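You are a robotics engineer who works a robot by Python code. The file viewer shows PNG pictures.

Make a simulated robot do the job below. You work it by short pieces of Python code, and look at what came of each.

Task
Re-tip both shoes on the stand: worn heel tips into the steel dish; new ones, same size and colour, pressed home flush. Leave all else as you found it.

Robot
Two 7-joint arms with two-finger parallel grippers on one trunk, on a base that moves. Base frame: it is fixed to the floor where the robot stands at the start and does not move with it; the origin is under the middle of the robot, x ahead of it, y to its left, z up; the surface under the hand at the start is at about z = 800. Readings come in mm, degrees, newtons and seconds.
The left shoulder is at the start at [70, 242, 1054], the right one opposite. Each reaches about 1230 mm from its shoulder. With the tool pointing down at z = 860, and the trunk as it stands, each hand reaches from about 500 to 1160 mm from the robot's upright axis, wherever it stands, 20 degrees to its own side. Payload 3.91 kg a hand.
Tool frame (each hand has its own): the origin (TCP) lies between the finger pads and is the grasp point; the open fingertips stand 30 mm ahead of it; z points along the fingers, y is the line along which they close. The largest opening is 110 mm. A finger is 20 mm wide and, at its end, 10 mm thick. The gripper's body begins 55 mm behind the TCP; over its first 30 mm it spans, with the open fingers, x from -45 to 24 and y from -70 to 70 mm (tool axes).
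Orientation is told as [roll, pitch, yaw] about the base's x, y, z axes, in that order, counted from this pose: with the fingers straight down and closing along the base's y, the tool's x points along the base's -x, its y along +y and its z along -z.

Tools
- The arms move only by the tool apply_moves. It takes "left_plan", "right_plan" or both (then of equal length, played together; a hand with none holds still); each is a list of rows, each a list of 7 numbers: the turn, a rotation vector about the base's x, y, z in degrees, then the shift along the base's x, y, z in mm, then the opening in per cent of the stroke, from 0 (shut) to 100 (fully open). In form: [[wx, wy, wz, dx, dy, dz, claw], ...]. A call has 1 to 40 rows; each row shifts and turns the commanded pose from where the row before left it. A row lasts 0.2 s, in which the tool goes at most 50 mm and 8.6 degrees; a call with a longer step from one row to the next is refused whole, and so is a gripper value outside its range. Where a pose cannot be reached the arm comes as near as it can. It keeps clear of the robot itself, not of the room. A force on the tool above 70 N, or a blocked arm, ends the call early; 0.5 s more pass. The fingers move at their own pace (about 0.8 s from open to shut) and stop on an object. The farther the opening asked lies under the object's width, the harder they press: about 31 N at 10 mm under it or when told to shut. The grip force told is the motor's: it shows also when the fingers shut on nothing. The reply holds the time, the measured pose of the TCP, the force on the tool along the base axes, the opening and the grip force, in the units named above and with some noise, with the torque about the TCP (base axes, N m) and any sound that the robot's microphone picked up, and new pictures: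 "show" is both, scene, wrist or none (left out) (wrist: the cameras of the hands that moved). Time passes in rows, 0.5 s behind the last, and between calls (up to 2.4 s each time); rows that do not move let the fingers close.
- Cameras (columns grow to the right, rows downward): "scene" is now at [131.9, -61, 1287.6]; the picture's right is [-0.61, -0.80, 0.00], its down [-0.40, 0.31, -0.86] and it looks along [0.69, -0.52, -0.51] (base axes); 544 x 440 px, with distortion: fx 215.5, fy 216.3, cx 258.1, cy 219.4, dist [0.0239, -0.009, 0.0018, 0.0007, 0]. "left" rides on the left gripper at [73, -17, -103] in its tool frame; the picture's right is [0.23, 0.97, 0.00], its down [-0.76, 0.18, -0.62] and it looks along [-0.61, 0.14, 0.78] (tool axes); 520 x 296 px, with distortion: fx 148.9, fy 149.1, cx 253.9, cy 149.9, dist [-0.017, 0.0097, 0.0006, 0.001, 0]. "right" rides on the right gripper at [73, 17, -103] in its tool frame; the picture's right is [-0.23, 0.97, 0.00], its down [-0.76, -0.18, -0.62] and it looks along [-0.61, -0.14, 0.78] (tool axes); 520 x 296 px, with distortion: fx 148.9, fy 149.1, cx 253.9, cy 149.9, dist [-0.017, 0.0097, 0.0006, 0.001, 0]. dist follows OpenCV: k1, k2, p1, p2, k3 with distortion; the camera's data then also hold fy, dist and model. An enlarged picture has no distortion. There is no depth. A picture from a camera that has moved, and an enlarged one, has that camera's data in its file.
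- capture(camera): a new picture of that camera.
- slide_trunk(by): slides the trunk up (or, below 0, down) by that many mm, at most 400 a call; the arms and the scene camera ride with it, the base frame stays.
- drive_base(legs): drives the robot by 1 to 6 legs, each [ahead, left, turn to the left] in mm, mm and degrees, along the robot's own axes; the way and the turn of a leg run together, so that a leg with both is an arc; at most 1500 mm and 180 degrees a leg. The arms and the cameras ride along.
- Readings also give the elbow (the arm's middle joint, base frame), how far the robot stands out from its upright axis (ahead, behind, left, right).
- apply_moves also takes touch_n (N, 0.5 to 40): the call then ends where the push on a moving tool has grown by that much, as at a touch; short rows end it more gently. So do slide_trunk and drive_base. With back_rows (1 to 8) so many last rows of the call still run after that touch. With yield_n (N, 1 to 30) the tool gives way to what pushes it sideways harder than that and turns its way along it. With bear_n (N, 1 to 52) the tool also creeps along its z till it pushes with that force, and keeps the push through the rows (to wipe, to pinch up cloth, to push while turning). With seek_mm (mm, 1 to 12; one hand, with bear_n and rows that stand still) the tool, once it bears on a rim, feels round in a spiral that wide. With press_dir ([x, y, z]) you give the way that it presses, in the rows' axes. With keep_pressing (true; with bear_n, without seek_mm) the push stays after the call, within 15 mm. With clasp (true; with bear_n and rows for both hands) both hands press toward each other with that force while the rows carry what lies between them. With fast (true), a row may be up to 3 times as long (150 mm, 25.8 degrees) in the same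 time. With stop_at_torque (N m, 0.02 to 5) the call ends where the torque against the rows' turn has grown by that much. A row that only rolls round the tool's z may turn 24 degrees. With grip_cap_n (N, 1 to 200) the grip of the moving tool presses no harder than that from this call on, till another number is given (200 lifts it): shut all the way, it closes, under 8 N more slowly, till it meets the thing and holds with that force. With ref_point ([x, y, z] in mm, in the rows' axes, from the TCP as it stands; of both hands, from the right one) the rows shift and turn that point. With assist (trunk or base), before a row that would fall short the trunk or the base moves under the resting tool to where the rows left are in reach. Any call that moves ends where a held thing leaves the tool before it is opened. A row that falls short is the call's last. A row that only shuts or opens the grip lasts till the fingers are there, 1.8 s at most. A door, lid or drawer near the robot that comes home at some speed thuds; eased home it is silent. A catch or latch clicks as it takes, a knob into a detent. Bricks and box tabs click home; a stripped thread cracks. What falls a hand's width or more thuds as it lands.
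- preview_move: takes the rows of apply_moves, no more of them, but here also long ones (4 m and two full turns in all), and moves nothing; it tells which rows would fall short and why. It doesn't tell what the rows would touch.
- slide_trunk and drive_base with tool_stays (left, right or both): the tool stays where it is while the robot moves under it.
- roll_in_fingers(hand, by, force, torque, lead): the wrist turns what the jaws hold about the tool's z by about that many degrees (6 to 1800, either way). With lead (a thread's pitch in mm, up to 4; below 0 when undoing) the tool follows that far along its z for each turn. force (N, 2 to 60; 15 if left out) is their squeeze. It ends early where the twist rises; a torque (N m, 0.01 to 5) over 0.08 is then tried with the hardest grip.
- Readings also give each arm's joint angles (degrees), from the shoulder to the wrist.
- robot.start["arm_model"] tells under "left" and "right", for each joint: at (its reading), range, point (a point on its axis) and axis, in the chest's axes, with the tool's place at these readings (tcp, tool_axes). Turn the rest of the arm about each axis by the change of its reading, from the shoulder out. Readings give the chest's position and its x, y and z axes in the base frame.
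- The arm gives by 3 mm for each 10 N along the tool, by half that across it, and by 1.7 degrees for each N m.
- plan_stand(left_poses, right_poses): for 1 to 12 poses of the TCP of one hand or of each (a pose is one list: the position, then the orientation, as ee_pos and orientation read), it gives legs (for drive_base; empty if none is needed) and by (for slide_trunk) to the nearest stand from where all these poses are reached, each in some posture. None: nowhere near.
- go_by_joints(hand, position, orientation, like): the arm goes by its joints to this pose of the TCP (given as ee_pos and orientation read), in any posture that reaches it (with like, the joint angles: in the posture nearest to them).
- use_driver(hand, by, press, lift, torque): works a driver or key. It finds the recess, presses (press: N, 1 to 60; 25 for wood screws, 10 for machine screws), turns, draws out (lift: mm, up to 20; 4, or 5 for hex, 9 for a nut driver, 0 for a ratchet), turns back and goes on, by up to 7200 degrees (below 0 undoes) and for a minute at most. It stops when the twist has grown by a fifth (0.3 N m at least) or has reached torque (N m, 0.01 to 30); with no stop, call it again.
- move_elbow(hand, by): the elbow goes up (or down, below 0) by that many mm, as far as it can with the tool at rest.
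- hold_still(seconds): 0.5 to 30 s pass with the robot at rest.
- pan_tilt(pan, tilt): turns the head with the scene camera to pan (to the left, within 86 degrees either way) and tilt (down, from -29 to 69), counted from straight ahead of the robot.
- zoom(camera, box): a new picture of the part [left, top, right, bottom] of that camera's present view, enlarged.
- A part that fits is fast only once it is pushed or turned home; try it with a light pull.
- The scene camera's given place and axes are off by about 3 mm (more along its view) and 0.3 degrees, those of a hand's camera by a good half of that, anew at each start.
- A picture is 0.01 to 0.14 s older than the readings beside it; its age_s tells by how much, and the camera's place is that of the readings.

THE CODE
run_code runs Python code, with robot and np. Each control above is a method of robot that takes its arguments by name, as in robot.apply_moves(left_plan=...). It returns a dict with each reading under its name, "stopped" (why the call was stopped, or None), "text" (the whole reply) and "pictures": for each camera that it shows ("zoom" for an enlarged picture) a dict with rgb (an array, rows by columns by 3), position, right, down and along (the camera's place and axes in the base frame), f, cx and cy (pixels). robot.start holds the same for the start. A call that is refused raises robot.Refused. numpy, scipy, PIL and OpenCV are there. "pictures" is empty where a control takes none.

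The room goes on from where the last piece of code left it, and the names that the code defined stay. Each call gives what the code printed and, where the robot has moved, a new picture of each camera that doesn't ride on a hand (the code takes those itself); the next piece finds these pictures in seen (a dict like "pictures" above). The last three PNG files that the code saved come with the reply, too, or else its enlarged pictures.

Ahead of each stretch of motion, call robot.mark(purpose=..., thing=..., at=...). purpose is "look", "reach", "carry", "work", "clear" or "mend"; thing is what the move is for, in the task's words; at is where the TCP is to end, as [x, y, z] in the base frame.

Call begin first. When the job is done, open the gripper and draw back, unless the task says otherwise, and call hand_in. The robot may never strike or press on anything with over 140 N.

Request:
begin()

```text
The code runs in /workdir/runs/start0.
t: 0.0
left_ee_pos: [835.6, -136.4, 1179.8]
left_orientation: [-0.1, -0.1, 0.2]
left_force: [0.3, -0.1, -0.4]
left_torque: [0.01, -0.04, -0.05]
left_opening: 110.0
left_gripper_force: 0.0
left_joint angles: [103.6, 7.0, -73.8, 68.5, -83.7, 110.9, -115.4]
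left_elbow: [594.1, 270.7, 1190.0]
right_ee_pos: [463.5, -577.8, 1266.2]
right_orientation: [0.0, 0.1, 0.1]
right_force: [-0.2, -0.2, 0.5]
right_torque: [0.03, -0.03, 0.0]
right_opening: 110.1
right_gripper_force: 0.0
right_joint angles: [21.5, 111.6, 11.5, 111.3, 123.1, -111.6, 25.7]
right_elbow: [29.3, -743.0, 1260.3]
trunk travel left (down, up): [-499.0, 441.0]
robot x, y, heading: [-0.5, 4.4, 0.1]
stands out: [897.0, 270.0, 361.0, 842.0]
chest position: [7.4, -5.1, 1053.2]
chest axes: [[1.0, 0.0, -0.0078], [0.0, 1.0, 0.0047], [0.0078, -0.0047, 1.0]]
head pan, tilt: [-37.3, 29.9]
at 0 s; pictures: scene
```

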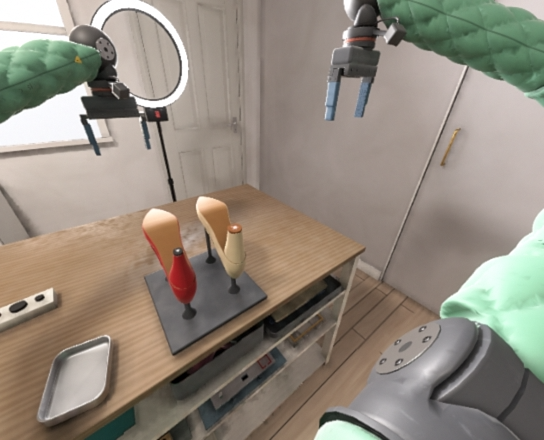

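```python
from PIL import Image
import cv2
print(robot.start.keys())
print({k:v for k,v in robot.start['pictures']['scene'].items() if k!='rgb'})
def save(p,name,scale=1):
    im=Image.fromarray(p['rgb'])
    if scale!=1: im=im.resize((int(im.width*scale),int(im.height*scale)),Image.LANCZOS)
    im.save(name)
z=robot.zoom(camera='scene',box=[130,180,280,330]);print(z['text']);z1=z['pictures']['zoom'];save(z1,'a.png')
print({k:v for k,v in z1.items() if k!='rgb'},z1['rgb'].shape)
l=robot.capture(camera='left')['pictures']['left'];save(l,'l.png',2)
r=robot.capture(camera='right')['pictures']['right'];save(r,'r.png',2)
print(robot.start['arm_model'])
```

```text
dict_keys(['stopped', 'text', 't', 'left_ee_pos', 'left_orientation', 'left_force', 'left_torque', 'left_opening', 'left_gripper_force', 'left_joint angles', 'left_elbow', 'right_ee_pos', 'right_orientation', 'right_force', 'right_torque', 'right_opening', 'right_gripper_force', 'right_joint angles', 'right_elbow', 'trunk travel left (down, up)', 'robot x, y, heading', 'stands out', 'chest position', 'chest axes', 'head pan, tilt', 'pictures', 'arm_model'])
{'position': array([ 131.9,  -61. , 1287.6]), 'right': array([-0.6064, -0.7951,  0.001 ]), 'down': array([-0.4035,  0.3067, -0.8621]), 'along': array([ 0.6852, -0.5232, -0.5068]), 'f': 215.5, 'cx': 258.1, 'cy': 219.4, 'fy': 216.3, 'dist': array([ 0.0239, -0.009 ,  0.0018,  0.0007,  0.    ]), 'model': 'radial', 'age_s': 0.023}
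2.97 times; it has an f, cx and cy of its own
{'position': array([ 131.9,  -61. , 1287.6]), 'right': array([-0.6064, -0.7951,  0.001 ]), 'down': array([-0.4035,  0.3067, -0.8621]), 'along': array([ 0.6852, -0.5232, -0.5068]), 'f': 640.6, 'cx': 428.6, 'cy': 116.7, 'age_s': 0.023} (442, 544, 3)
{'left': {'at': [103.59, 7.05, -73.77, 68.54, -83.7, 110.95, -115.35], 'range': [[-66.0, 170.0], [-23.0, 147.0], [-147.0, 147.0], [2.0, 144.0], [-164.0, 164.0], [-115.0, 115.0], [-172.0, 172.0]], 'point': [[61.8, 160.9, 0.5], [61.8, 247.5, 0.1], [218.0, 267.6, 39.0], [584.2, 279.1, 141.2], [680.0, 162.1, 204.6], [814.3, -123.1, 330.5], [815.1, -123.6, 275.5]], 'axis': [[0.0, -1.0, 0.0047], [-0.2425, 0.0046, 0.9701], [-0.9628, -0.1238, -0.2401], [0.2661, -0.2817, -0.9219], [-0.3954, 0.8403, -0.3709], [0.903, 0.4295, 0.0103], [-0.0155, 0.0086, 0.9998]], 'slides': [False, False, False, False, False, False, False], 'tcp': [817.2, -124.8, 140.5], 'tool_axes': [[-0.9999, -0.0015, -0.0155], [-0.0013, 1.0, -0.0086], [0.0155, -0.0086, -0.9998]]}, 'right': {'at': [21.52, 111.6, 11.54, 111.3, 123.05, -111.59, 25.73], 'range': [[-66.0, 170.0], [-23.0, 147.0], [-147.0, 147.0], [2.0, 144.0], [-164.0, 164.0], [-115.0, 115.0], [-172.0, 172.0]], 'point': [[61.8, -150.9, 1.9], [61.8, -237.5, 2.4], [39.4, -388.1, 58.5], [18.4, -736.6, 209.4], [157.9, -702.5, 288.7], [440.2, -563.9, 416.4], [441.0, -564.4, 361.4]], 'axis': [[0.0, -1.0, 0.0047], [-0.9274, -0.0017, -0.374], [-0.1377, -0.9281, 0.3459], [-0.5262, 0.3644, 0.7683], [0.8318, 0.4082, 0.3761], [0.435, -0.9003, 0.015], [0.0145, -0.0097, -0.9998]], 'slides': [False, False, False, False, False, False, False], 'tcp': [443.0, -565.7, 226.4], 'tool_axes': [[-0.9999, -0.0012, -0.0145], [-0.001, 1.0, -0.0097], [0.0145, -0.0097, -0.9998]]}}
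at 0 s; pictures: a.png, l.png, r.png
```

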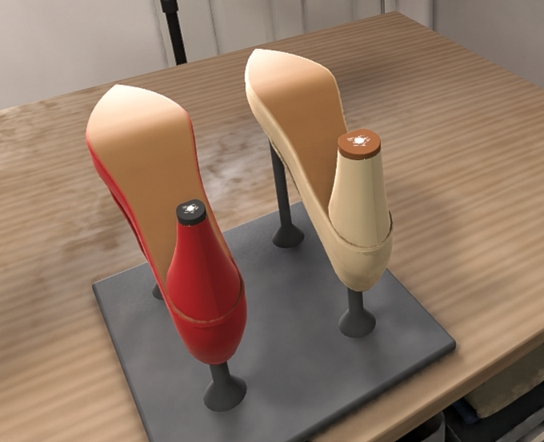

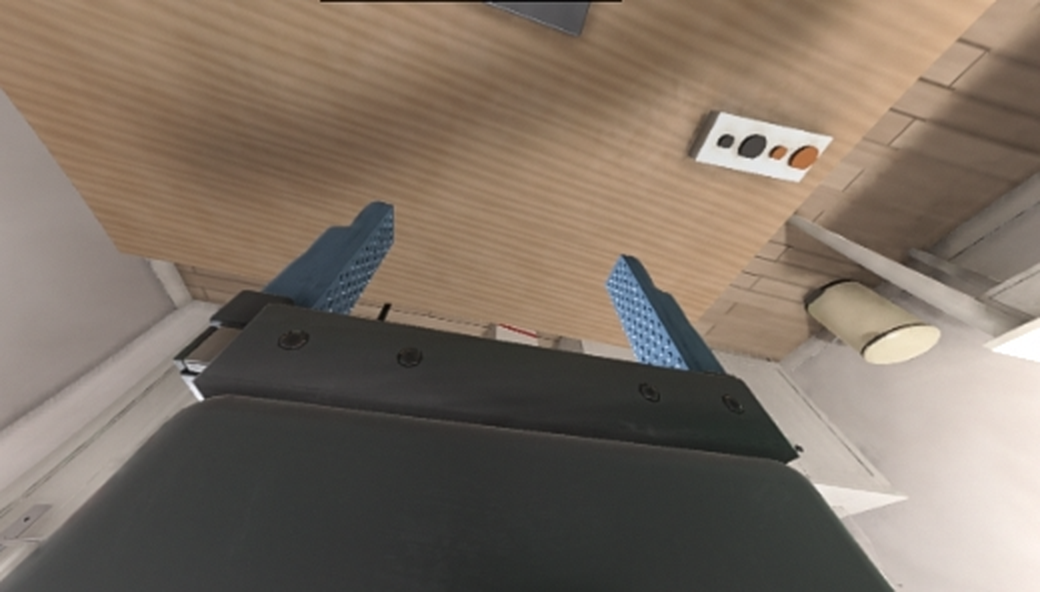

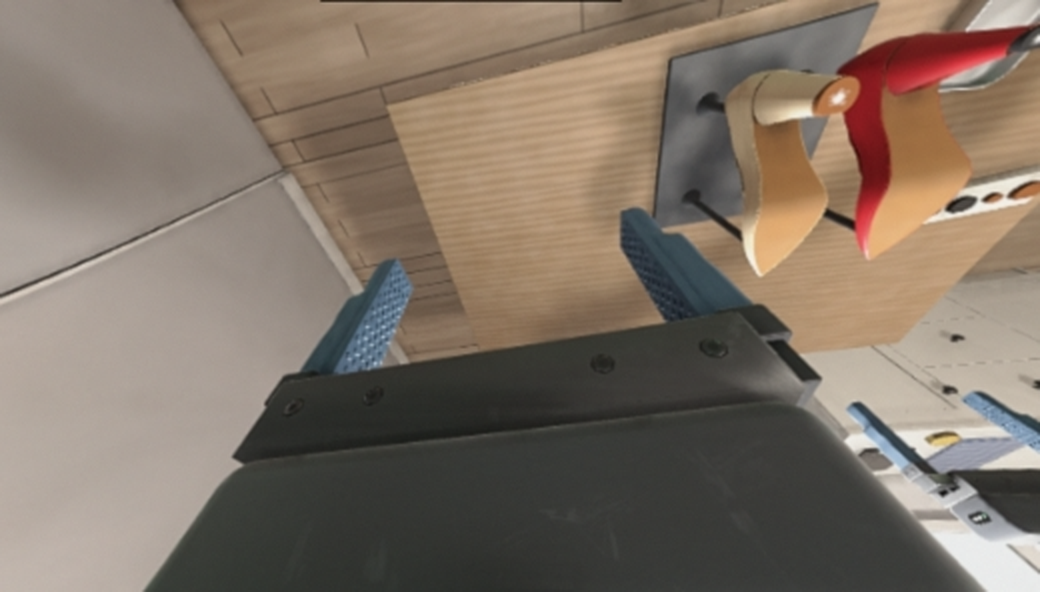

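```python
def zoom(cam,box):
    r=robot.zoom(camera=cam,box=[int(v) for v in box]); return r['pictures']['zoom']
def info(p): print({k:(np.round(v,4) if not isinstance(v,str) else v) for k,v in p.items() if k!='rgb'},p['rgb'].shape)
def side(ps,name,scale=1):
    h=max(p['rgb'].shape[0] for p in ps)
    im=np.concatenate([np.pad(p['rgb'],((0,h-p['rgb'].shape[0]),(0,0),(0,0))) for p in ps],1)
    im=Image.fromarray(im)
    if scale!=1: im=im.resize((int(im.width*scale),int(im.height*scale)),Image.LANCZOS)
    im.save(name)
zsR=zoom('scene',[150,228,206,273]);zsB=zoom('scene',[207,207,263,252])
side([zsR,zsB],'a.png');info(zsR);info(zsB)
zlK=zoom('left',[338,48,425,98]);save(zlK,'b.png',2);info(zlK)
zrB=zoom('right',[375,20,462,70]);zrR=zoom('right',[433,0,520,50]);zrK=zoom('right',[433,70,520,120])
side([zrB,zrR,zrK],'c.png');info(zrB);info(zrR);info(zrK)
```

```text
{'position': array([ 131.9,  -61. , 1287.6]), 'right': array([-0.6064, -0.7951,  0.001 ]), 'down': array([-0.4035,  0.3067, -0.8621]), 'along': array([ 0.6852, -0.5232, -0.5068]), 'f': np.float64(2108.0), 'cx': np.float64(1052.1), 'cy': np.float64(-80.4), 'age_s': np.float64(0.023)} (442, 544, 3)
{'position': array([ 131.9,  -61. , 1287.6]), 'right': array([-0.6064, -0.7951,  0.001 ]), 'down': array([-0.4035,  0.3067, -0.8621]), 'along': array([ 0.6852, -0.5232, -0.5068]), 'f': np.float64(2095.2), 'cx': np.float64(496.0), 'cy': np.float64(123.2), 'age_s': np.float64(0.023)} (442, 544, 3)
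{'position': array([ 763.6, -152.2, 1280.6]), 'right': array([-2.277e-01,  9.737e-01,  9.000e-04]), 'down': array([0.7611, 0.1775, 0.6239]), 'along': array([ 0.6073,  0.1427, -0.7815]), 'f': np.float64(870.5), 'cx': np.float64(-487.7), 'cy': np.float64(599.7), 'age_s': np.float64(0.024)} (295, 520, 3)
{'position': array([ 389.8, -560.9, 1370.7]), 'right': array([2.267e-01, 9.740e-01, 9.000e-04]), 'down': array([ 0.7615, -0.1778,  0.6233]), 'along': array([ 0.6072, -0.1406, -0.782 ]), 'f': np.float64(858.0), 'cx': np.float64(-681.8), 'cy': np.float64(751.2), 'age_s': np.float64(0.03)} (295, 520, 3)
{'position': array([ 389.8, -560.9, 1370.7]), 'right': array([2.267e-01, 9.740e-01, 9.000e-04]), 'down': array([ 0.7615, -0.1778,  0.6233]), 'along': array([ 0.6072, -0.1406, -0.782 ]), 'f': np.float64(839.2), 'cx': np.float64(-947.9), 'cy': np.float64(831.7), 'age_s': np.float64(0.03)} (295, 520, 3)
{'position': array([ 389.8, -560.9, 1370.7]), 'right': array([2.267e-01, 9.740e-01, 9.000e-04]), 'down': array([ 0.7615, -0.1778,  0.6233]), 'along': array([ 0.6072, -0.1406, -0.782 ]), 'f': np.float64(864.9), 'cx': np.float64(-1001.3), 'cy': np.float64(463.8), 'age_s': np.float64(0.03)} (295, 520, 3)
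at 0 s; pictures: a.png, b.png, c.png
```

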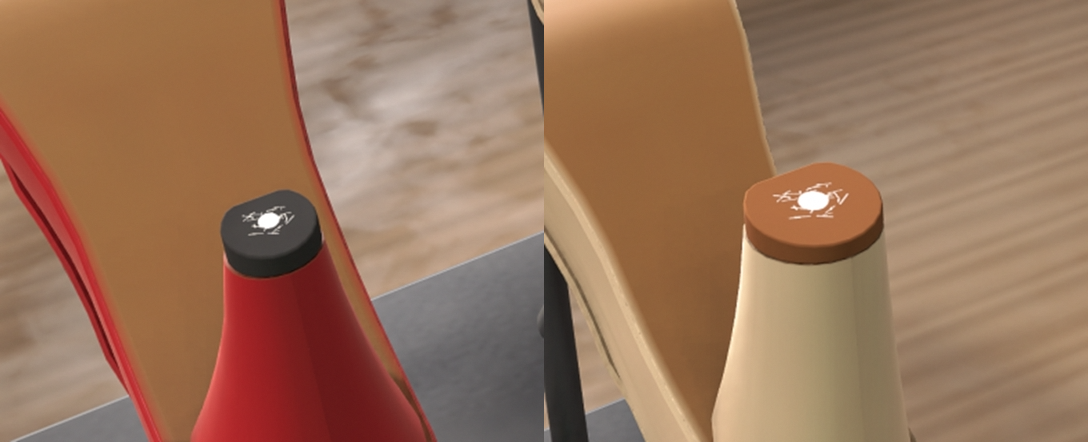

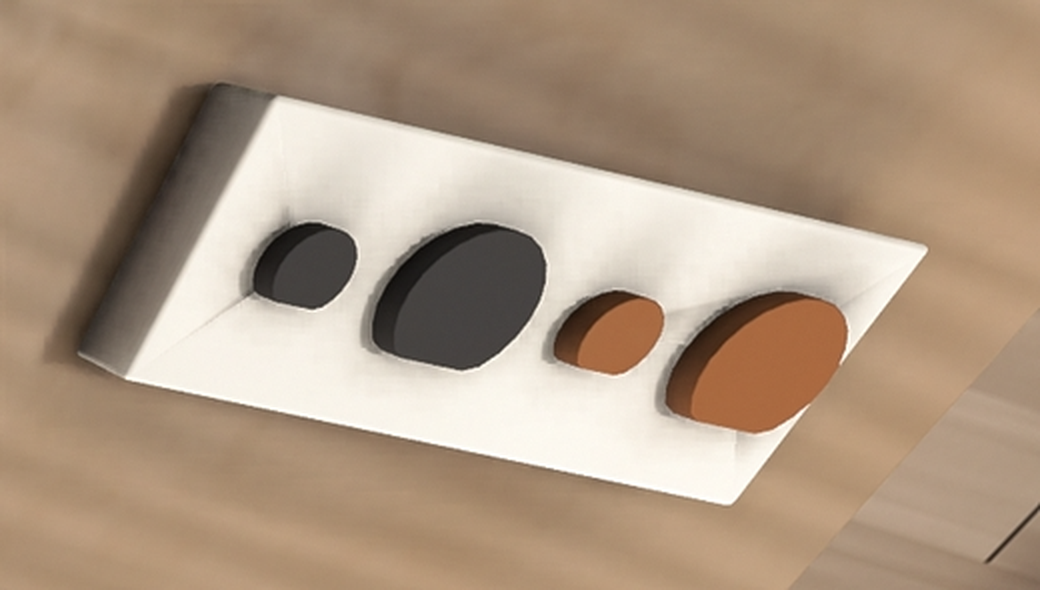

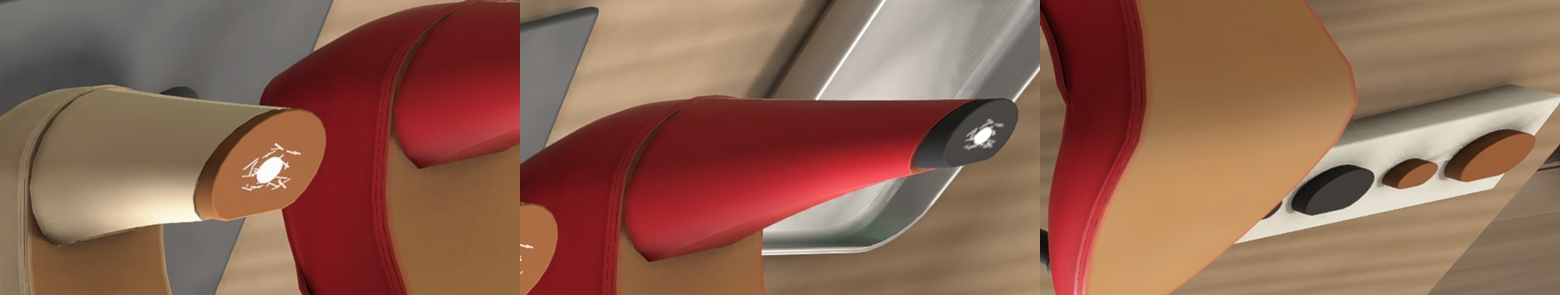

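```python
from scipy.spatial.transform import Rotation as Rot
from scipy.optimize import least_squares
def Rc(p):
    M=np.array([p['right'],p['down'],p['along']],float).T
    u,s,vt=np.linalg.svd(M);return u@vt
def ray(p,u,v):
    f=p['f'];fy=p.get('fy',f)
    if 'dist' in p:
        K=np.array([[f,0,p['cx']],[0,fy,p['cy']],[0,0,1.]])
        x,y=cv2.undistortPoints(np.array([[[u,v]]],float),K,np.array(p['dist'],float))[0,0]
    else: x,y=(u-p['cx'])/f,(v-p['cy'])/fy
    d=Rc(p)@np.array([x,y,1.]);return np.array(p['position'],float),d/np.linalg.norm(d)
def onz(p,u,v,z):
    o,d=ray(p,u,v);return o+d*(z-o[2])/d[2]
def proj(p,P):
    P=np.atleast_2d(P);c=(P-np.array(p['position']))@Rc(p);x=c[:,0]/c[:,2];y=c[:,1]/c[:,2]
    if 'dist' in p:
        k1,k2,p1,p2,k3=p['dist'];r2=x*x+y*y;k=1+k1*r2+k2*r2**2+k3*r2**3
        x,y=x*k+2*p1*x*y+p2*(r2+2*x*x),y*k+p1*(r2+2*y*y)+2*p2*x*y
    return np.stack([x*p['f']+p['cx'],y*p.get('fy',p['f'])+p['cy']],1)
def tri(*obs):
    A=np.zeros((3,3));b=np.zeros(3);rs=[ray(*o) for o in obs]
    for o,d in rs:
        M=np.eye(3)-np.outer(d,d);A+=M;b+=M@o
    P=np.linalg.solve(A,b);return P,[float(np.linalg.norm(np.cross(P-o,d))) for o,d in rs]
np.set_printoptions(precision=2,suppress=True)
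PR=tri((zsR,268.5,220.5),(zrR,983-520,135.5));PB=tri((zsB,813.5-544,201),(zrB,270,170));print(PR,PB)
PR=PR[0];PB=PB[0]
print('red w',np.linalg.norm(onz(zsR,221,222,PR[2])-onz(zsR,318,218,PR[2])),'tan w',np.linalg.norm(onz(zsB,743-544,205,PB[2])-onz(zsB,883-544,205,PB[2])))
for n,a,b in [('bigblack',(470,298),(1342-1040,188)),('smalltan',(620,334),(1413-1040,173)),('bigtan',(769,364),(1495-1040,154))]:
    print(n,tri((zlK,*a),(zrK,*b)))
zsK=zoom('scene',[0,275,70,332]);save(zsK,'a.png',2);info(zsK)
zsD=zoom('scene',[20,325,140,430]);save(zsD,'b.png',2);info(zsD)
```

```text
(array([ 480.99, -134.99, 1032.28]), [2.3022796695432373, 2.302279669543557]) (array([ 484.85, -263.63, 1031.21]), [1.9805523683350352, 1.9805523683350397])
red w 18.289153264150396 tan w 31.686360594281638
bigblack (array([818.86, 337.86, 793.13]), [49.87067511469413, 49.870675114694116])
smalltan (array([805.11, 348.08, 834.85]), [64.87055636794281, 64.87055636794278])
bigtan (array([788.08, 345.04, 877.67]), [74.68609970304672, 74.68609970304662])
{'position': array([ 131.9,  -61. , 1287.6]), 'right': array([-0.61, -0.8 ,  0.  ]), 'down': array([-0.4 ,  0.31, -0.86]), 'along': array([ 0.69, -0.52, -0.51]), 'f': np.float64(1695.8), 'cx': np.float64(2002.6), 'cy': np.float64(-424.7), 'age_s': np.float64(0.023)} (442, 544, 3)
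{'position': array([ 131.9,  -61. , 1287.6]), 'right': array([-0.61, -0.8 ,  0.  ]), 'down': array([-0.4 ,  0.31, -0.86]), 'along': array([ 0.69, -0.52, -0.51]), 'f': np.float64(919.6), 'cx': np.float64(1022.3), 'cy': np.float64(-439.5), 'age_s': np.float64(0.023)} (442, 544, 3)
at 0 s; pictures: a.png, b.png
```

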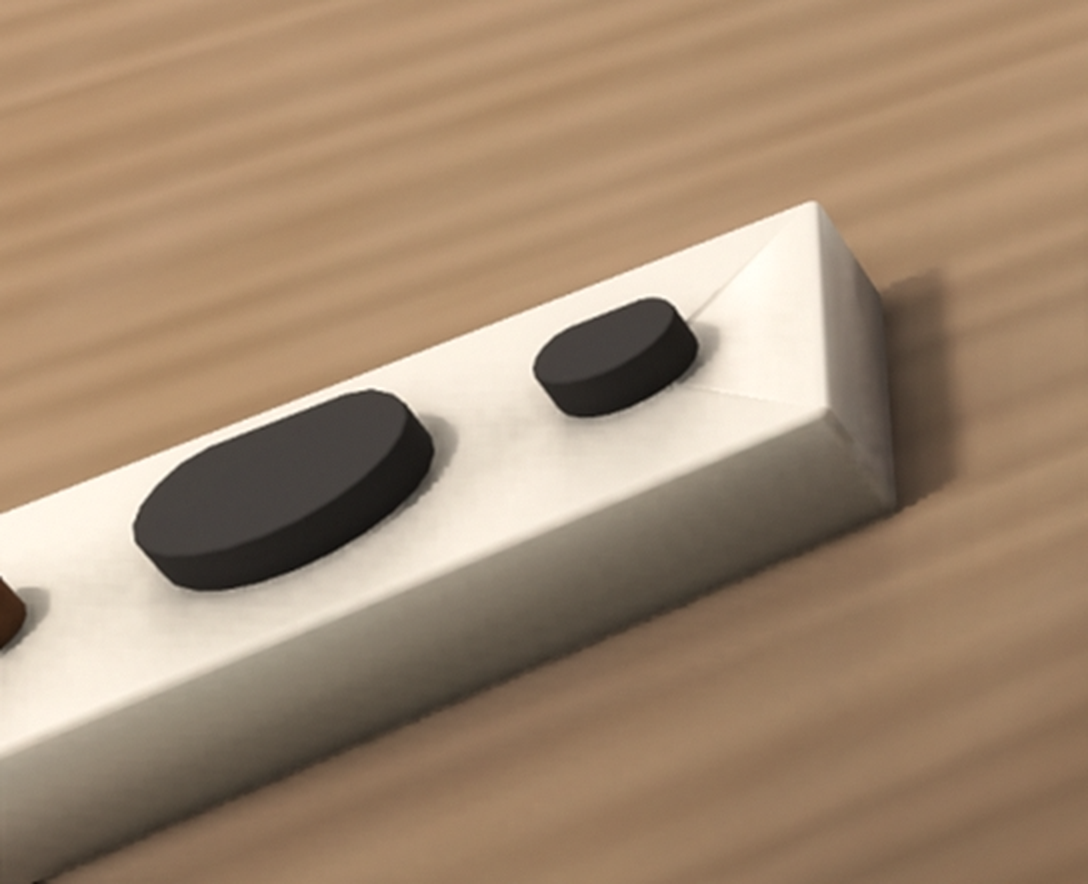

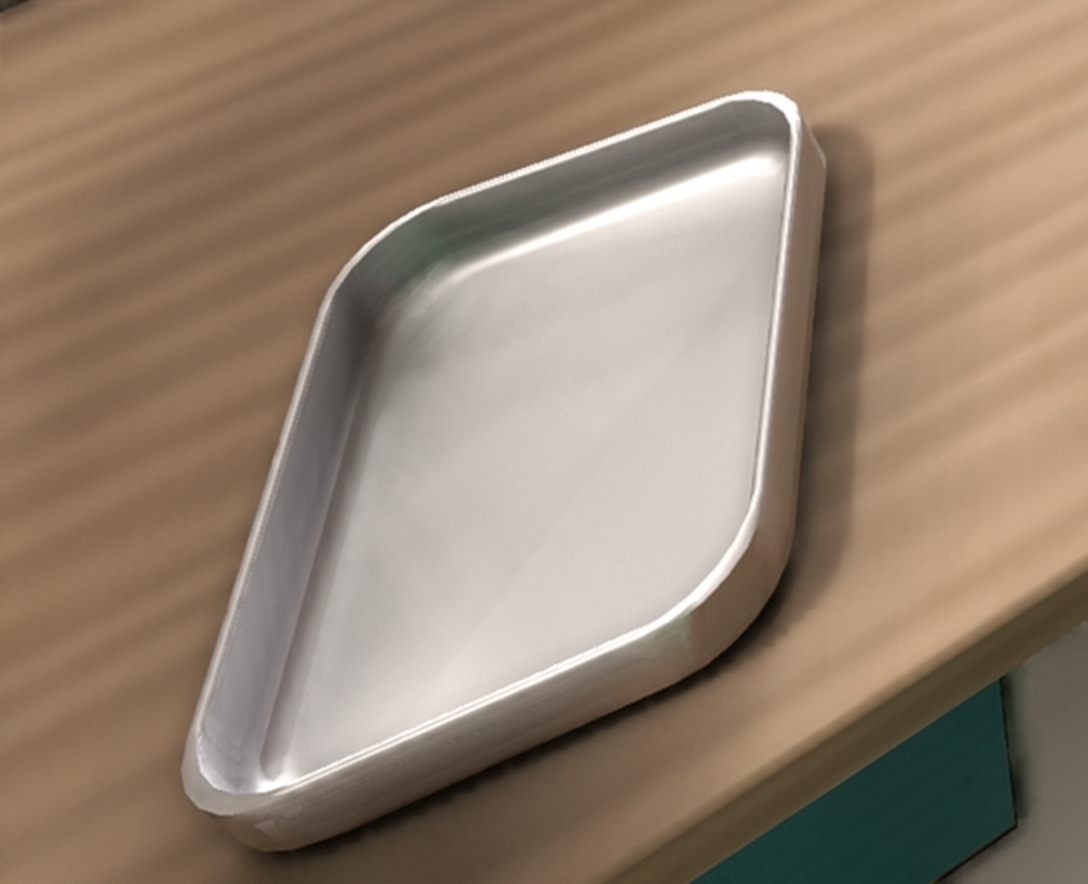

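```python
h=lambda a:(a[0]/2-.25,a[1]/2-.25)
print('sb',tri((zlK,*h((314,266))),(zsK,*h((606,340)))))
print('bb',tri((zlK,*h((470,298))),(zsK,*h((271,473))),(zrK,1342-1040,186)))
print('st',tri((zlK,*h((620,334))),(zrK,1415-1040,171)))
print('bt',tri((zlK,*h((769,364))),(zrK,1496-1040,152)))
for a in [(314,266),(470,298),(620,334),(769,364)]: print(onz(zlK,*h(a),828))
for a in [(275,96),(928,246),(732,505),(126,378)]: print('top corner',onz(zlK,*h(a),821))
print(tri((zlK,*h((275,96))),(zsK,*h((828,411)))),tri((zlK,*h((126,378))),(zsK,*h((816,201)))),tri((zlK,*h((218,83))),(zsK,*h((895,505)))))
for a in [(770,92),(340,275),(430,205),(200,800),(720,580)]: print('dish',onz(zsD,*h(a),820))
print(onz(zsD,*h((540,470)),803))
```

```text
sb (array([775.6 , 153.01, 835.58]), [1.099850524783899, 1.0998505247839887])
bb (array([773.15, 192.73, 836.09]), [0.7149639093520755, 1.18342094885276, 0.5011381549981995])
st (array([772.3 , 232.17, 836.4 ]), [0.8901409320159052, 0.890140932015831])
bt (array([769.62, 271.8 , 836.36]), [0.6573950241487978, 0.657395024148665])
[775.96 159.56 828.  ]
[773.46 199.92 828.  ]
[771.97 240.44 828.  ]
[769.38 280.57 828.  ]
top corner [748.46 132.69 821.  ]
top corner [739.61 302.23 821.  ]
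top corner [799.43 306.   821.  ]
top corner [808.05 136.11 821.  ]
(array([748.45, 127.83, 825.95]), [1.543849612623611, 1.5438496126236771]) (array([807.29, 131.17, 825.89]), [1.602213586706857, 1.602213586706911]) (array([748.44, 127.78, 802.41]), [1.580879827977181, 1.580879827977157])
dish [565.64  31.27 820.  ]
dish [575.39 120.23 820.  ]
dish [583.15 102.8  820.  ]
dish [466.14 139.25 820.  ]
dish [446.79  53.98 820.  ]
[508.47  88.83 803.  ]
at 0 s; pictures: none, as the robot has not moved
```

```python
def rect(p,C,half=25,res=10,grid=True):
    n=int(2*half*res);a=(np.arange(n)-n/2+.5)/res
    X=C[0]-a[:,None]+0*a[None,:];Y=C[1]-a[None,:]+0*a[:,None]
    uv=proj(p,np.stack([X.ravel(),Y.ravel(),np.full(n*n,C[2])],1)).reshape(n,n,2).astype(np.float32)
    im=cv2.remap(p['rgb'],uv[...,0],uv[...,1],cv2.INTER_CUBIC)
    if grid:
        ov=im.copy()
        for k in range(-int(half//5)*5,int(half)+1,5):
            q=int(n/2+k*res);c=(0,255,0) if k==0 else (0,200,255)
            cv2.line(ov,(q,0),(q,n),c,1);cv2.line(ov,(0,q),(n,q),c,1)
        im=cv2.addWeighted(im,.65,ov,.35,0)
    return im
KB=np.array([775.6,153,835.6]);KT=np.array([769.6,271.8,836.2])
row1=np.concatenate([rect(zsR,PR),rect(zrR,PR),rect(zlK,KB)],1)
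row2=np.concatenate([rect(zsB,PB),rect(zrB,PB),rect(zlK,KT)],1)
Image.fromarray(np.concatenate([row1,row2],0)).save('a.png')
```

```text
at 0 s; pictures: a.png
```

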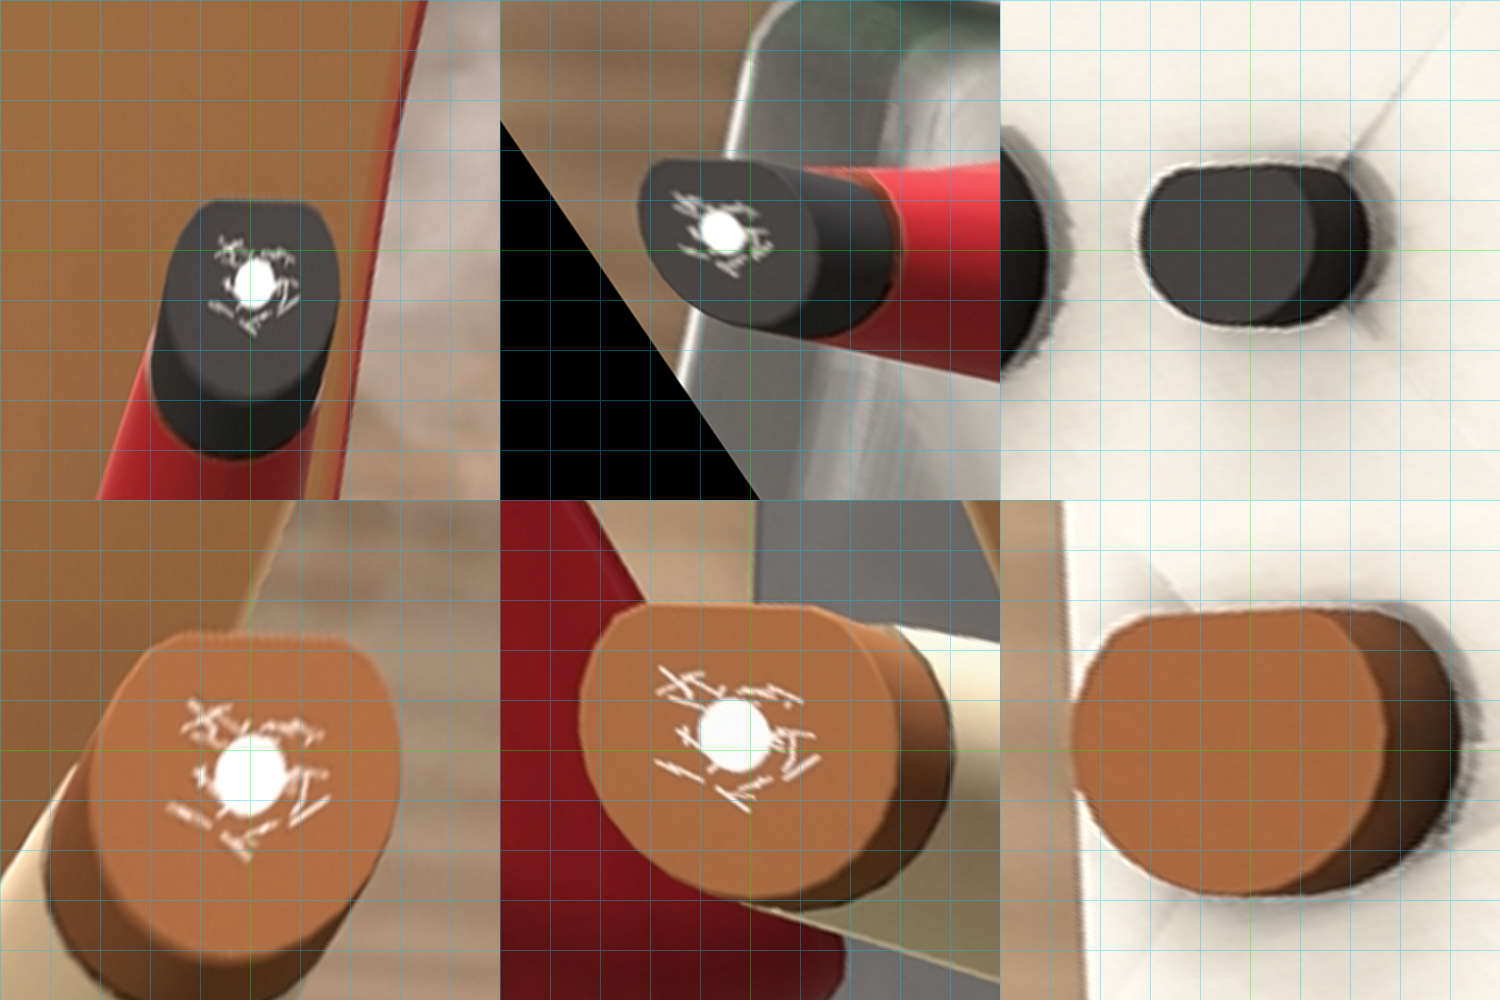

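```python
def crop(p,P,half=80,s=5):
    u,v=proj(p,P)[0]
    M=np.array([[s,0,s*(half-u)],[0,s,s*(half-v)]],float)
    q=dict(p);q['rgb']=cv2.warpAffine(p['rgb'],M,(int(2*half*s),int(2*half*s)),flags=cv2.INTER_CUBIC)
    q['f']=p['f']*s;q['cx']=s*(p['cx']+half-u);q['cy']=s*(p['cy']+half-v);return q
def Dpts(r,n=60,fl=.8):
    a0=np.arccos(fl);a=np.linspace(a0,2*np.pi-a0,n)
    P=np.stack([r*np.cos(a),r*np.sin(a),0*a],1);return np.vstack([P,P[:1]])
def draw(q,P,c=(0,255,0),off=(0,0)):
    uv=proj(q,P)+np.array(off);q['rgb']=np.ascontiguousarray(q['rgb']);cv2.polylines(q['rgb'],[np.round(uv*16).astype(np.int32)],False,c,1,cv2.LINE_AA,4)
out=[]
for p,P,r,uv,hf in [(zsR,PR,8.7,(268.5,220.5),100),(zrR,PR,8.7,(463,135.5),80),(zsB,PB,15.6,(269.5,201),100),(zrB,PB,15.6,(270,170),100)]:
    C=onz(p,*uv,P[2]);q=crop(p,C,hf,320/hf)
    D=Dpts(r);T=D.copy();T[:,2]=T[:,0]*3/(1.8*r)
    draw(q,C+T);draw(q,C+D+[0,0,-6.5],(0,255,255));out.append(q['rgb'])
Image.fromarray(np.concatenate([np.concatenate(out[:2],1),np.concatenate(out[2:],1)],0)).save('a.png')
s=robot.start
cur=np.array(s['left_ee_pos']);rows=[]
for P in [(481,-135,1110),(481,-135,1055),(481,-135,1100),(510,85,1050),(510,85,850),(510,85,1100),(485,-264,1110),(485,-264,1055),(485,-264,1110),(510,85,1100),(510,85,850),(775,153,900),(775,153,857),(770,272,857)]:
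    rows.append([0,0,0,*(np.array(P)-cur),40]);cur=np.array(P)
print(robot.preview_move(left_plan=rows)['text'])
```

```text
every row is in reach
at 0 s; pictures: scene, a.png
```

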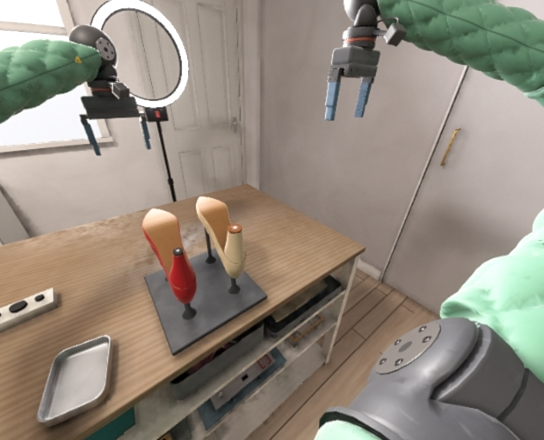

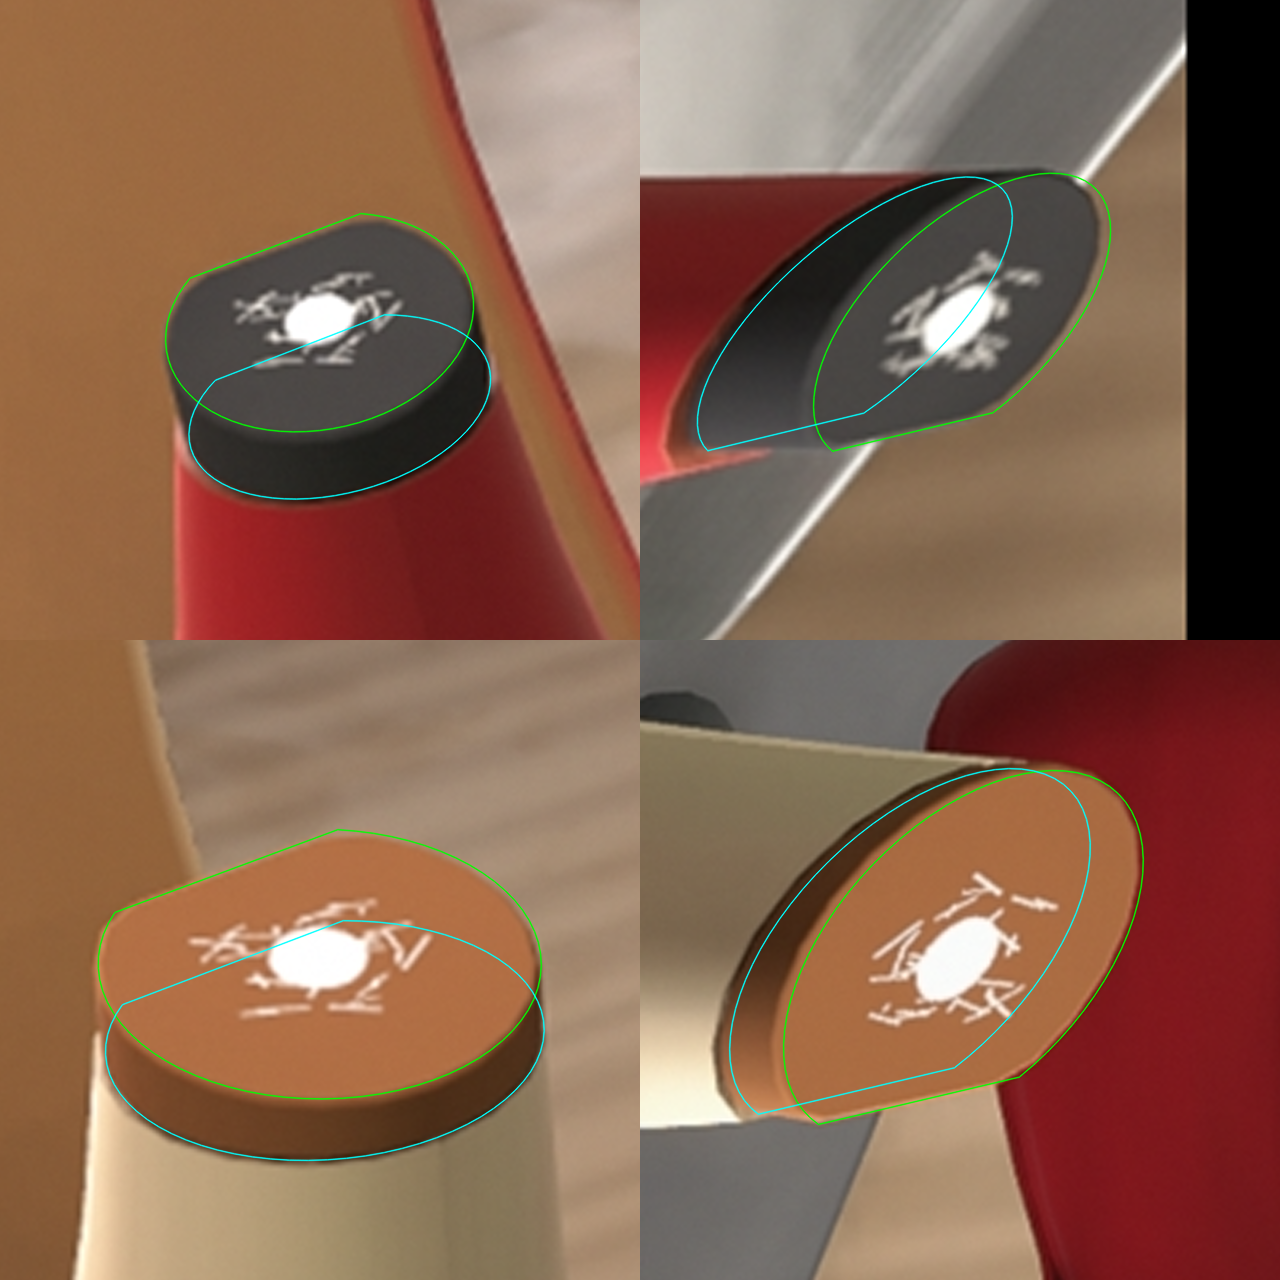

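```python
from scipy.interpolate import splprep, splev
last=robot.start
R0=np.diag([-1.,1,-1])
def pos(r=None): return np.array((r or last)['left_ee_pos'],float)
def ori(r=None): return Rot.from_euler('xyz',(r or last)['left_orientation'],degrees=True)
def brief(r):
    print('t',r['t'],'pos',r['left_ee_pos'],'ori',r['left_orientation'],'F',r['left_force'],'T',r['left_torque'],'open',r['left_opening'],'grip',r['left_gripper_force'],'stopped',r['stopped'])
    for ln in r['text'].split('\n'):
        if not ln.startswith(('t:','left_','right_','trunk','robot','stands','chest','head')): print('  |',ln)
def do(rows,**k):
    global last
    last=robot.apply_moves(left_plan=[[float(x) for x in r] for r in rows],**k);brief(last);return last
def path(wps,blend=30,start=None):
    P=[pos() if start is None else np.array(start,float)]+[np.array(w,float) for w in wps];pts=[P[0]]
    for i in range(1,len(P)-1):
        a,b=P[i-1]-P[i],P[i+1]-P[i];la,lb=np.linalg.norm(a),np.linalg.norm(b)
        bl=blend[i-1] if hasattr(blend,'__len__') else blend
        A=P[i]+a/la*min(bl,la*.5);B=P[i]+b/lb*min(bl,lb*.5)
        for t in np.linspace(0,1,15): pts.append((1-t)**2*A+2*t*(1-t)*P[i]+t*t*B)
    pts.append(P[-1]);return np.array(pts)
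def plan(wps,op,rpy=None,step=40,blend=30,op0=None,nmin=2):
    pts=path(wps,blend);s=np.r_[0,np.cumsum(np.linalg.norm(np.diff(pts,axis=0),axis=1))]
    w=np.zeros(3) if rpy is None else (Rot.from_euler('xyz',rpy,degrees=True)*ori().inv()).as_rotvec(degrees=True)
    n=max(nmin,int(np.ceil(max(s[-1]/step,np.linalg.norm(w)/7)*1.35)))
    t=(np.arange(n)+.5)/n;v=np.minimum(1,np.minimum(t,1-t)/.25);fr=np.r_[0,np.cumsum(v)]/v.sum()
    Q=np.stack([np.interp(fr*s[-1],s,pts[:,i]) for i in range(3)],1)
    o=np.full(n,op) if op0 is None else op0+(op-op0)*np.minimum(1,(np.arange(n)+1)/(.7*n))
    return [[*(w*(fr[i+1]-fr[i])),*(Q[i+1]-Q[i]),o[i]/1.1] for i in range(n)]
def zat(cam,P,w=None):
    p=robot.capture(camera=cam)['pictures'][cam];u,v=proj(p,np.array(P,float))[0];H,W=p['rgb'].shape[:2]
    w=w or W/6;hh=w*H/W
    l=np.clip(u-w/2,0,W-w);t=np.clip(v-hh/2,0,H-hh)
    return zoom(cam,np.round([l,t,l+w,t+hh]))
robot.mark(purpose='reach',thing='worn heel tip of the red shoe',at=[481,-135,1056])
r=do(plan([(560,-135,1130),(481,-135,1085)],34,rpy=(0,0,-1.5),op0=110,blend=80))
print(r['left_joint angles'],r['left_elbow'],r['chest position'])
l=robot.capture(camera='left')['pictures']['left'];save(l,'l.png',2)
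zl1=zat('left',PR+[0,0,10],110);save(zl1,'a.png',2);info(zl1)
zs1=zat('scene',PR+[0,0,15],70);zr1=zat('right',PR+[0,0,15]);side([zs1,zr1],'b.png',1.4)
r1=r
```

```text
t 3.7 pos [479.9, -133.0, 1086.4] ori [0.2, -0.2, -1.4] F [0.6, 0.0, -0.4] T [0.0, -0.02, 0.03] open 34.6 grip 0.1 stopped None
  | left joints allow a turn about the tool's z of: [100.0, -300.0]
[113.5, 17.0, -84.4, 119.3, -64.8, 89.7, -78.2] [551.6, 367.2, 1270.5] [6.1, -3.8, 1053.8]
{'position': array([ 405.2, -148. , 1188.4]), 'right': array([-0.2 ,  0.98,  0.  ]), 'down': array([0.76, 0.16, 0.63]), 'along': array([ 0.61,  0.13, -0.78]), 'f': np.float64(700.5), 'cx': np.float64(274.2), 'cy': np.float64(284.1), 'age_s': np.float64(0.025)} (295, 520, 3)
at 4 s; pictures: scene, l.png, a.png, b.png
```

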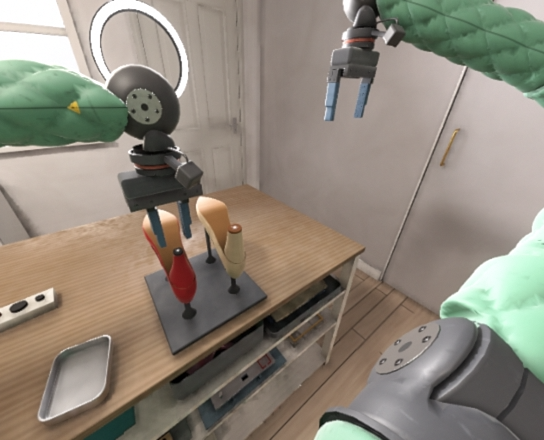

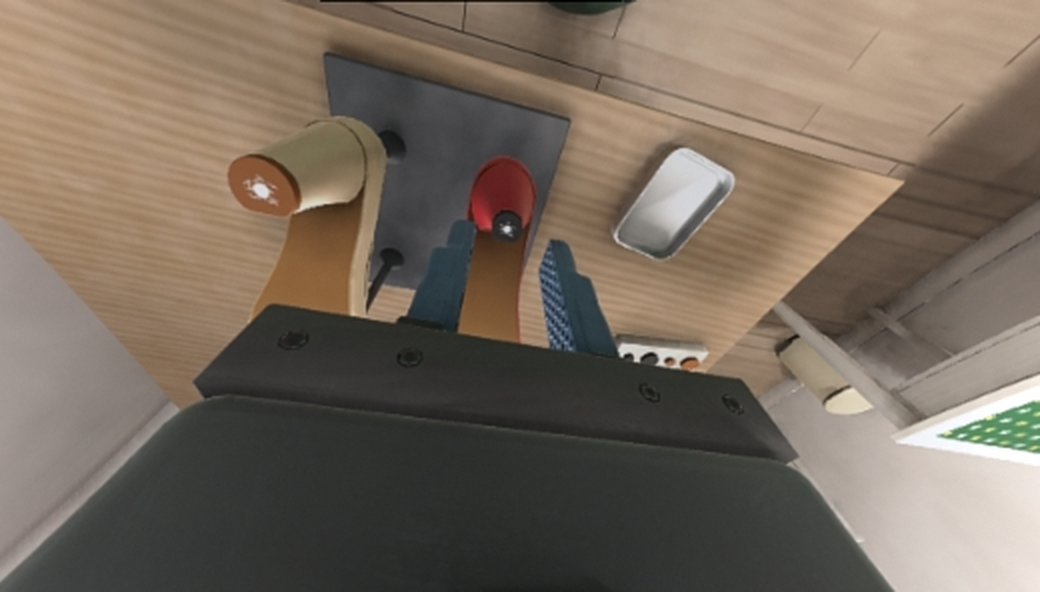

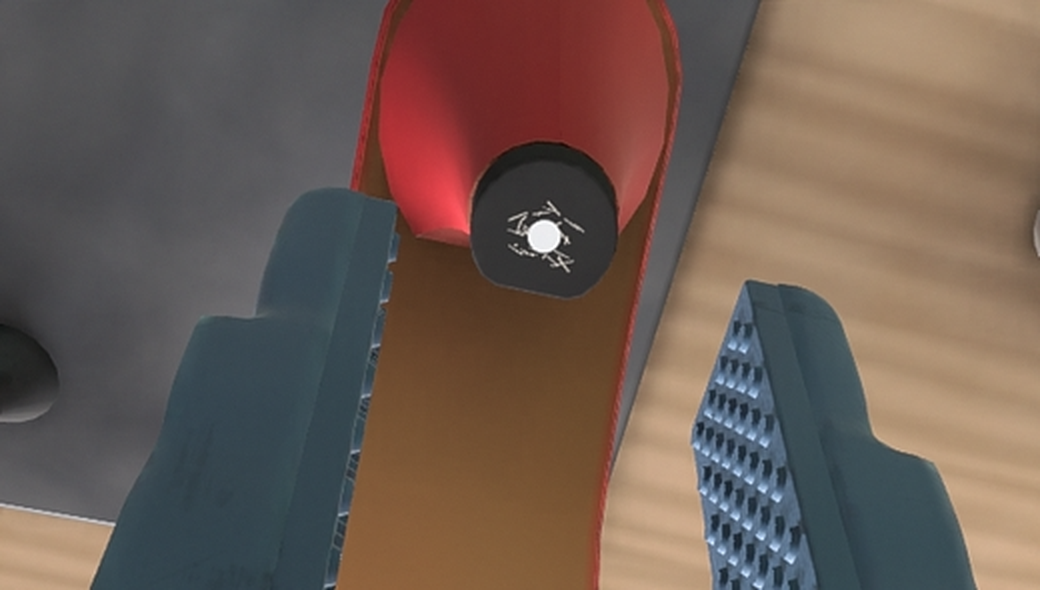

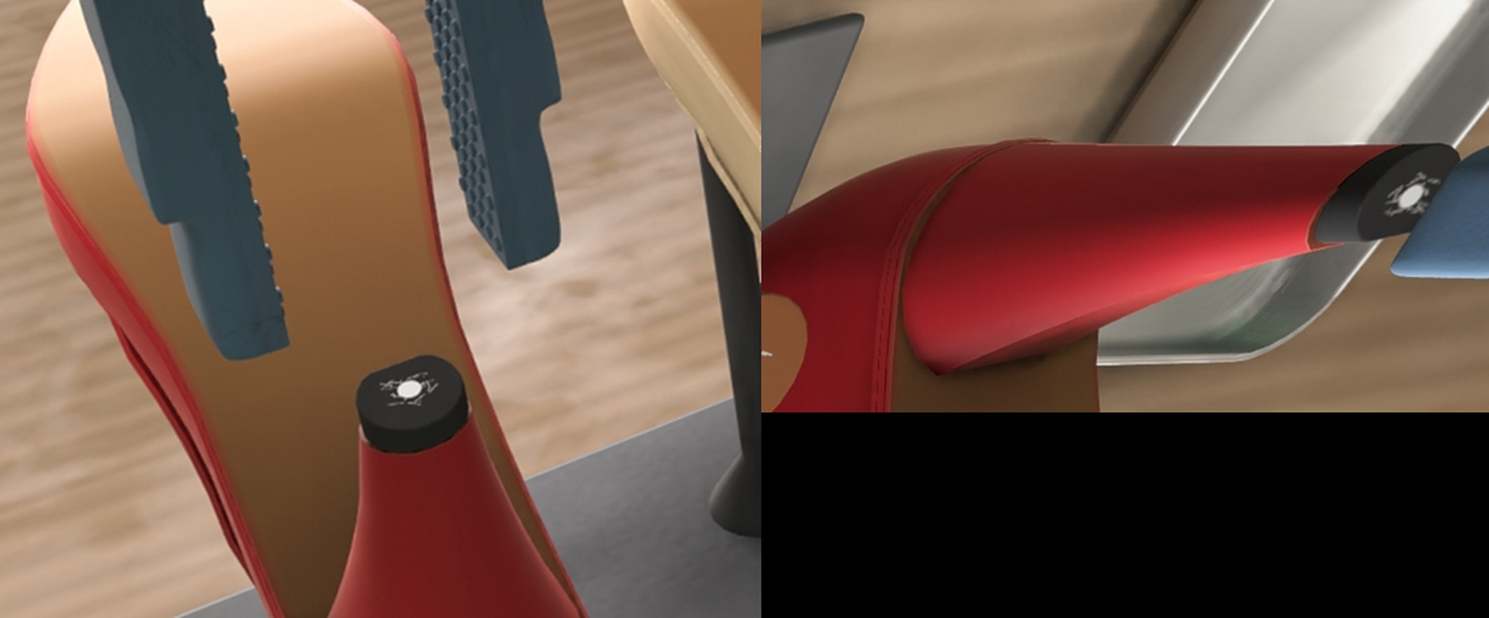

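```python
def T(p,r=None): return pos(r)+ori(r).apply(R0@np.array(p,float))
def Tinv(P,r=None): return R0.T@ori(r).inv().apply(np.array(P)-pos(r))
g=lambda a,s:((a[0]+.5)/s-.5,(a[1]+.5)/s-.5)
for y in (17.3,-17.3):
    P=T([10,y,30]);print(P,'left',proj(zl1,P)*2,'scene',proj(zs1,P)*1.4,' far: left',proj(zl1,T([-10,y,30]))*2,'scene',proj(zs1,T([-10,y,30]))*1.4)
A=tri((zl1,*g((747,280),2)),(zs1,*g((290,345),1.4)));B=tri((zl1,*g((396,202),2)),(zs1,*g((508,270),1.4)))
print(A,Tinv(A[0]));print(B,Tinv(B[0]))
def white(p,u,v,rad=12):
    im=p['rgb'].min(2)>190;im=cv2.morphologyEx(im.astype(np.uint8),cv2.MORPH_OPEN,cv2.getStructuringElement(cv2.MORPH_ELLIPSE,(7,7)))
    n,lab,st,c=cv2.connectedComponentsWithStats(im);i=1+np.argmin(np.linalg.norm(c[1:]-[u,v],axis=1));return tuple(c[i])
wl=white(zl1,272,118);ws=white(zs1,292,278);wr=white(zr1,465,140);print(wl,ws,wr)
C=tri((zl1,*wl),(zs1,*ws));print(C,Tinv(C[0]));print(tri((zl1,*wl),(zr1,*wr)),tri((zl1,*wl),(zr1,*wr),(zs1,*ws)))
zlB=zat('left',PB);wB=white(zlB,*proj(zlB,PB)[0]);print('beige',tri((zlB,*wB),(zsB,269.5,201)),tri((zlB,*wB),(zrB,270,170)))
zlD=zat('left',[510,85,810],130)
zlK2=zat('left',[772,210,830])
Image.fromarray(np.concatenate([rect(zlD,[510,85,820],100,3,False),rect(zl1,C[0],15,20)],1)).save('a.png');save(zlK2,'b.png',2)
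```

```text
[ 470.43 -115.36 1056.43] left [[722.63 305.02]] scene [[273.55 339.07]]  far: left [[669.55 459.24]] scene [[239.  279.4]]
[ 469.59 -149.95 1056.31] left [[396.59 235.78]] scene [[485.1  266.03]]  far: left [[367.44 400.34]] scene [[444.85 211.38]]
(array([ 465.26, -115.5 , 1058.71]), [1.2570336051400766, 1.257033605140109]) [15.16 17.04 27.7 ]
(array([ 465.05, -151.35, 1057.46]), [0.8820413176403153, 0.8820413176403509]) [ 14.5  -18.81  28.83]
(np.float64(271.55940594059405), np.float64(117.68811881188118)) (np.float64(292.0), np.float64(278.0)) (np.float64(464.06976744186045), np.float64(139.8294573643411))
(array([ 476.73, -134.1 , 1033.31]), [0.9971945261815789, 0.9971945261815994]) [ 3.32 -1.36 53.07]
(array([ 480.57, -132.6 , 1031.48]), [2.273893930427284, 2.273893930427465]) (array([ 479.82, -133.98, 1031.92]), [2.0158644111920005, 2.960853204874004, 1.955188935626957])
beige (array([ 482.27, -263.86, 1031.01]), [0.08822340981060621, 0.08822340981047896]) (array([ 484.09, -263.48, 1032.13]), [2.128050917839048, 2.128050917839053])
at 4 s; pictures: a.png, b.png
```

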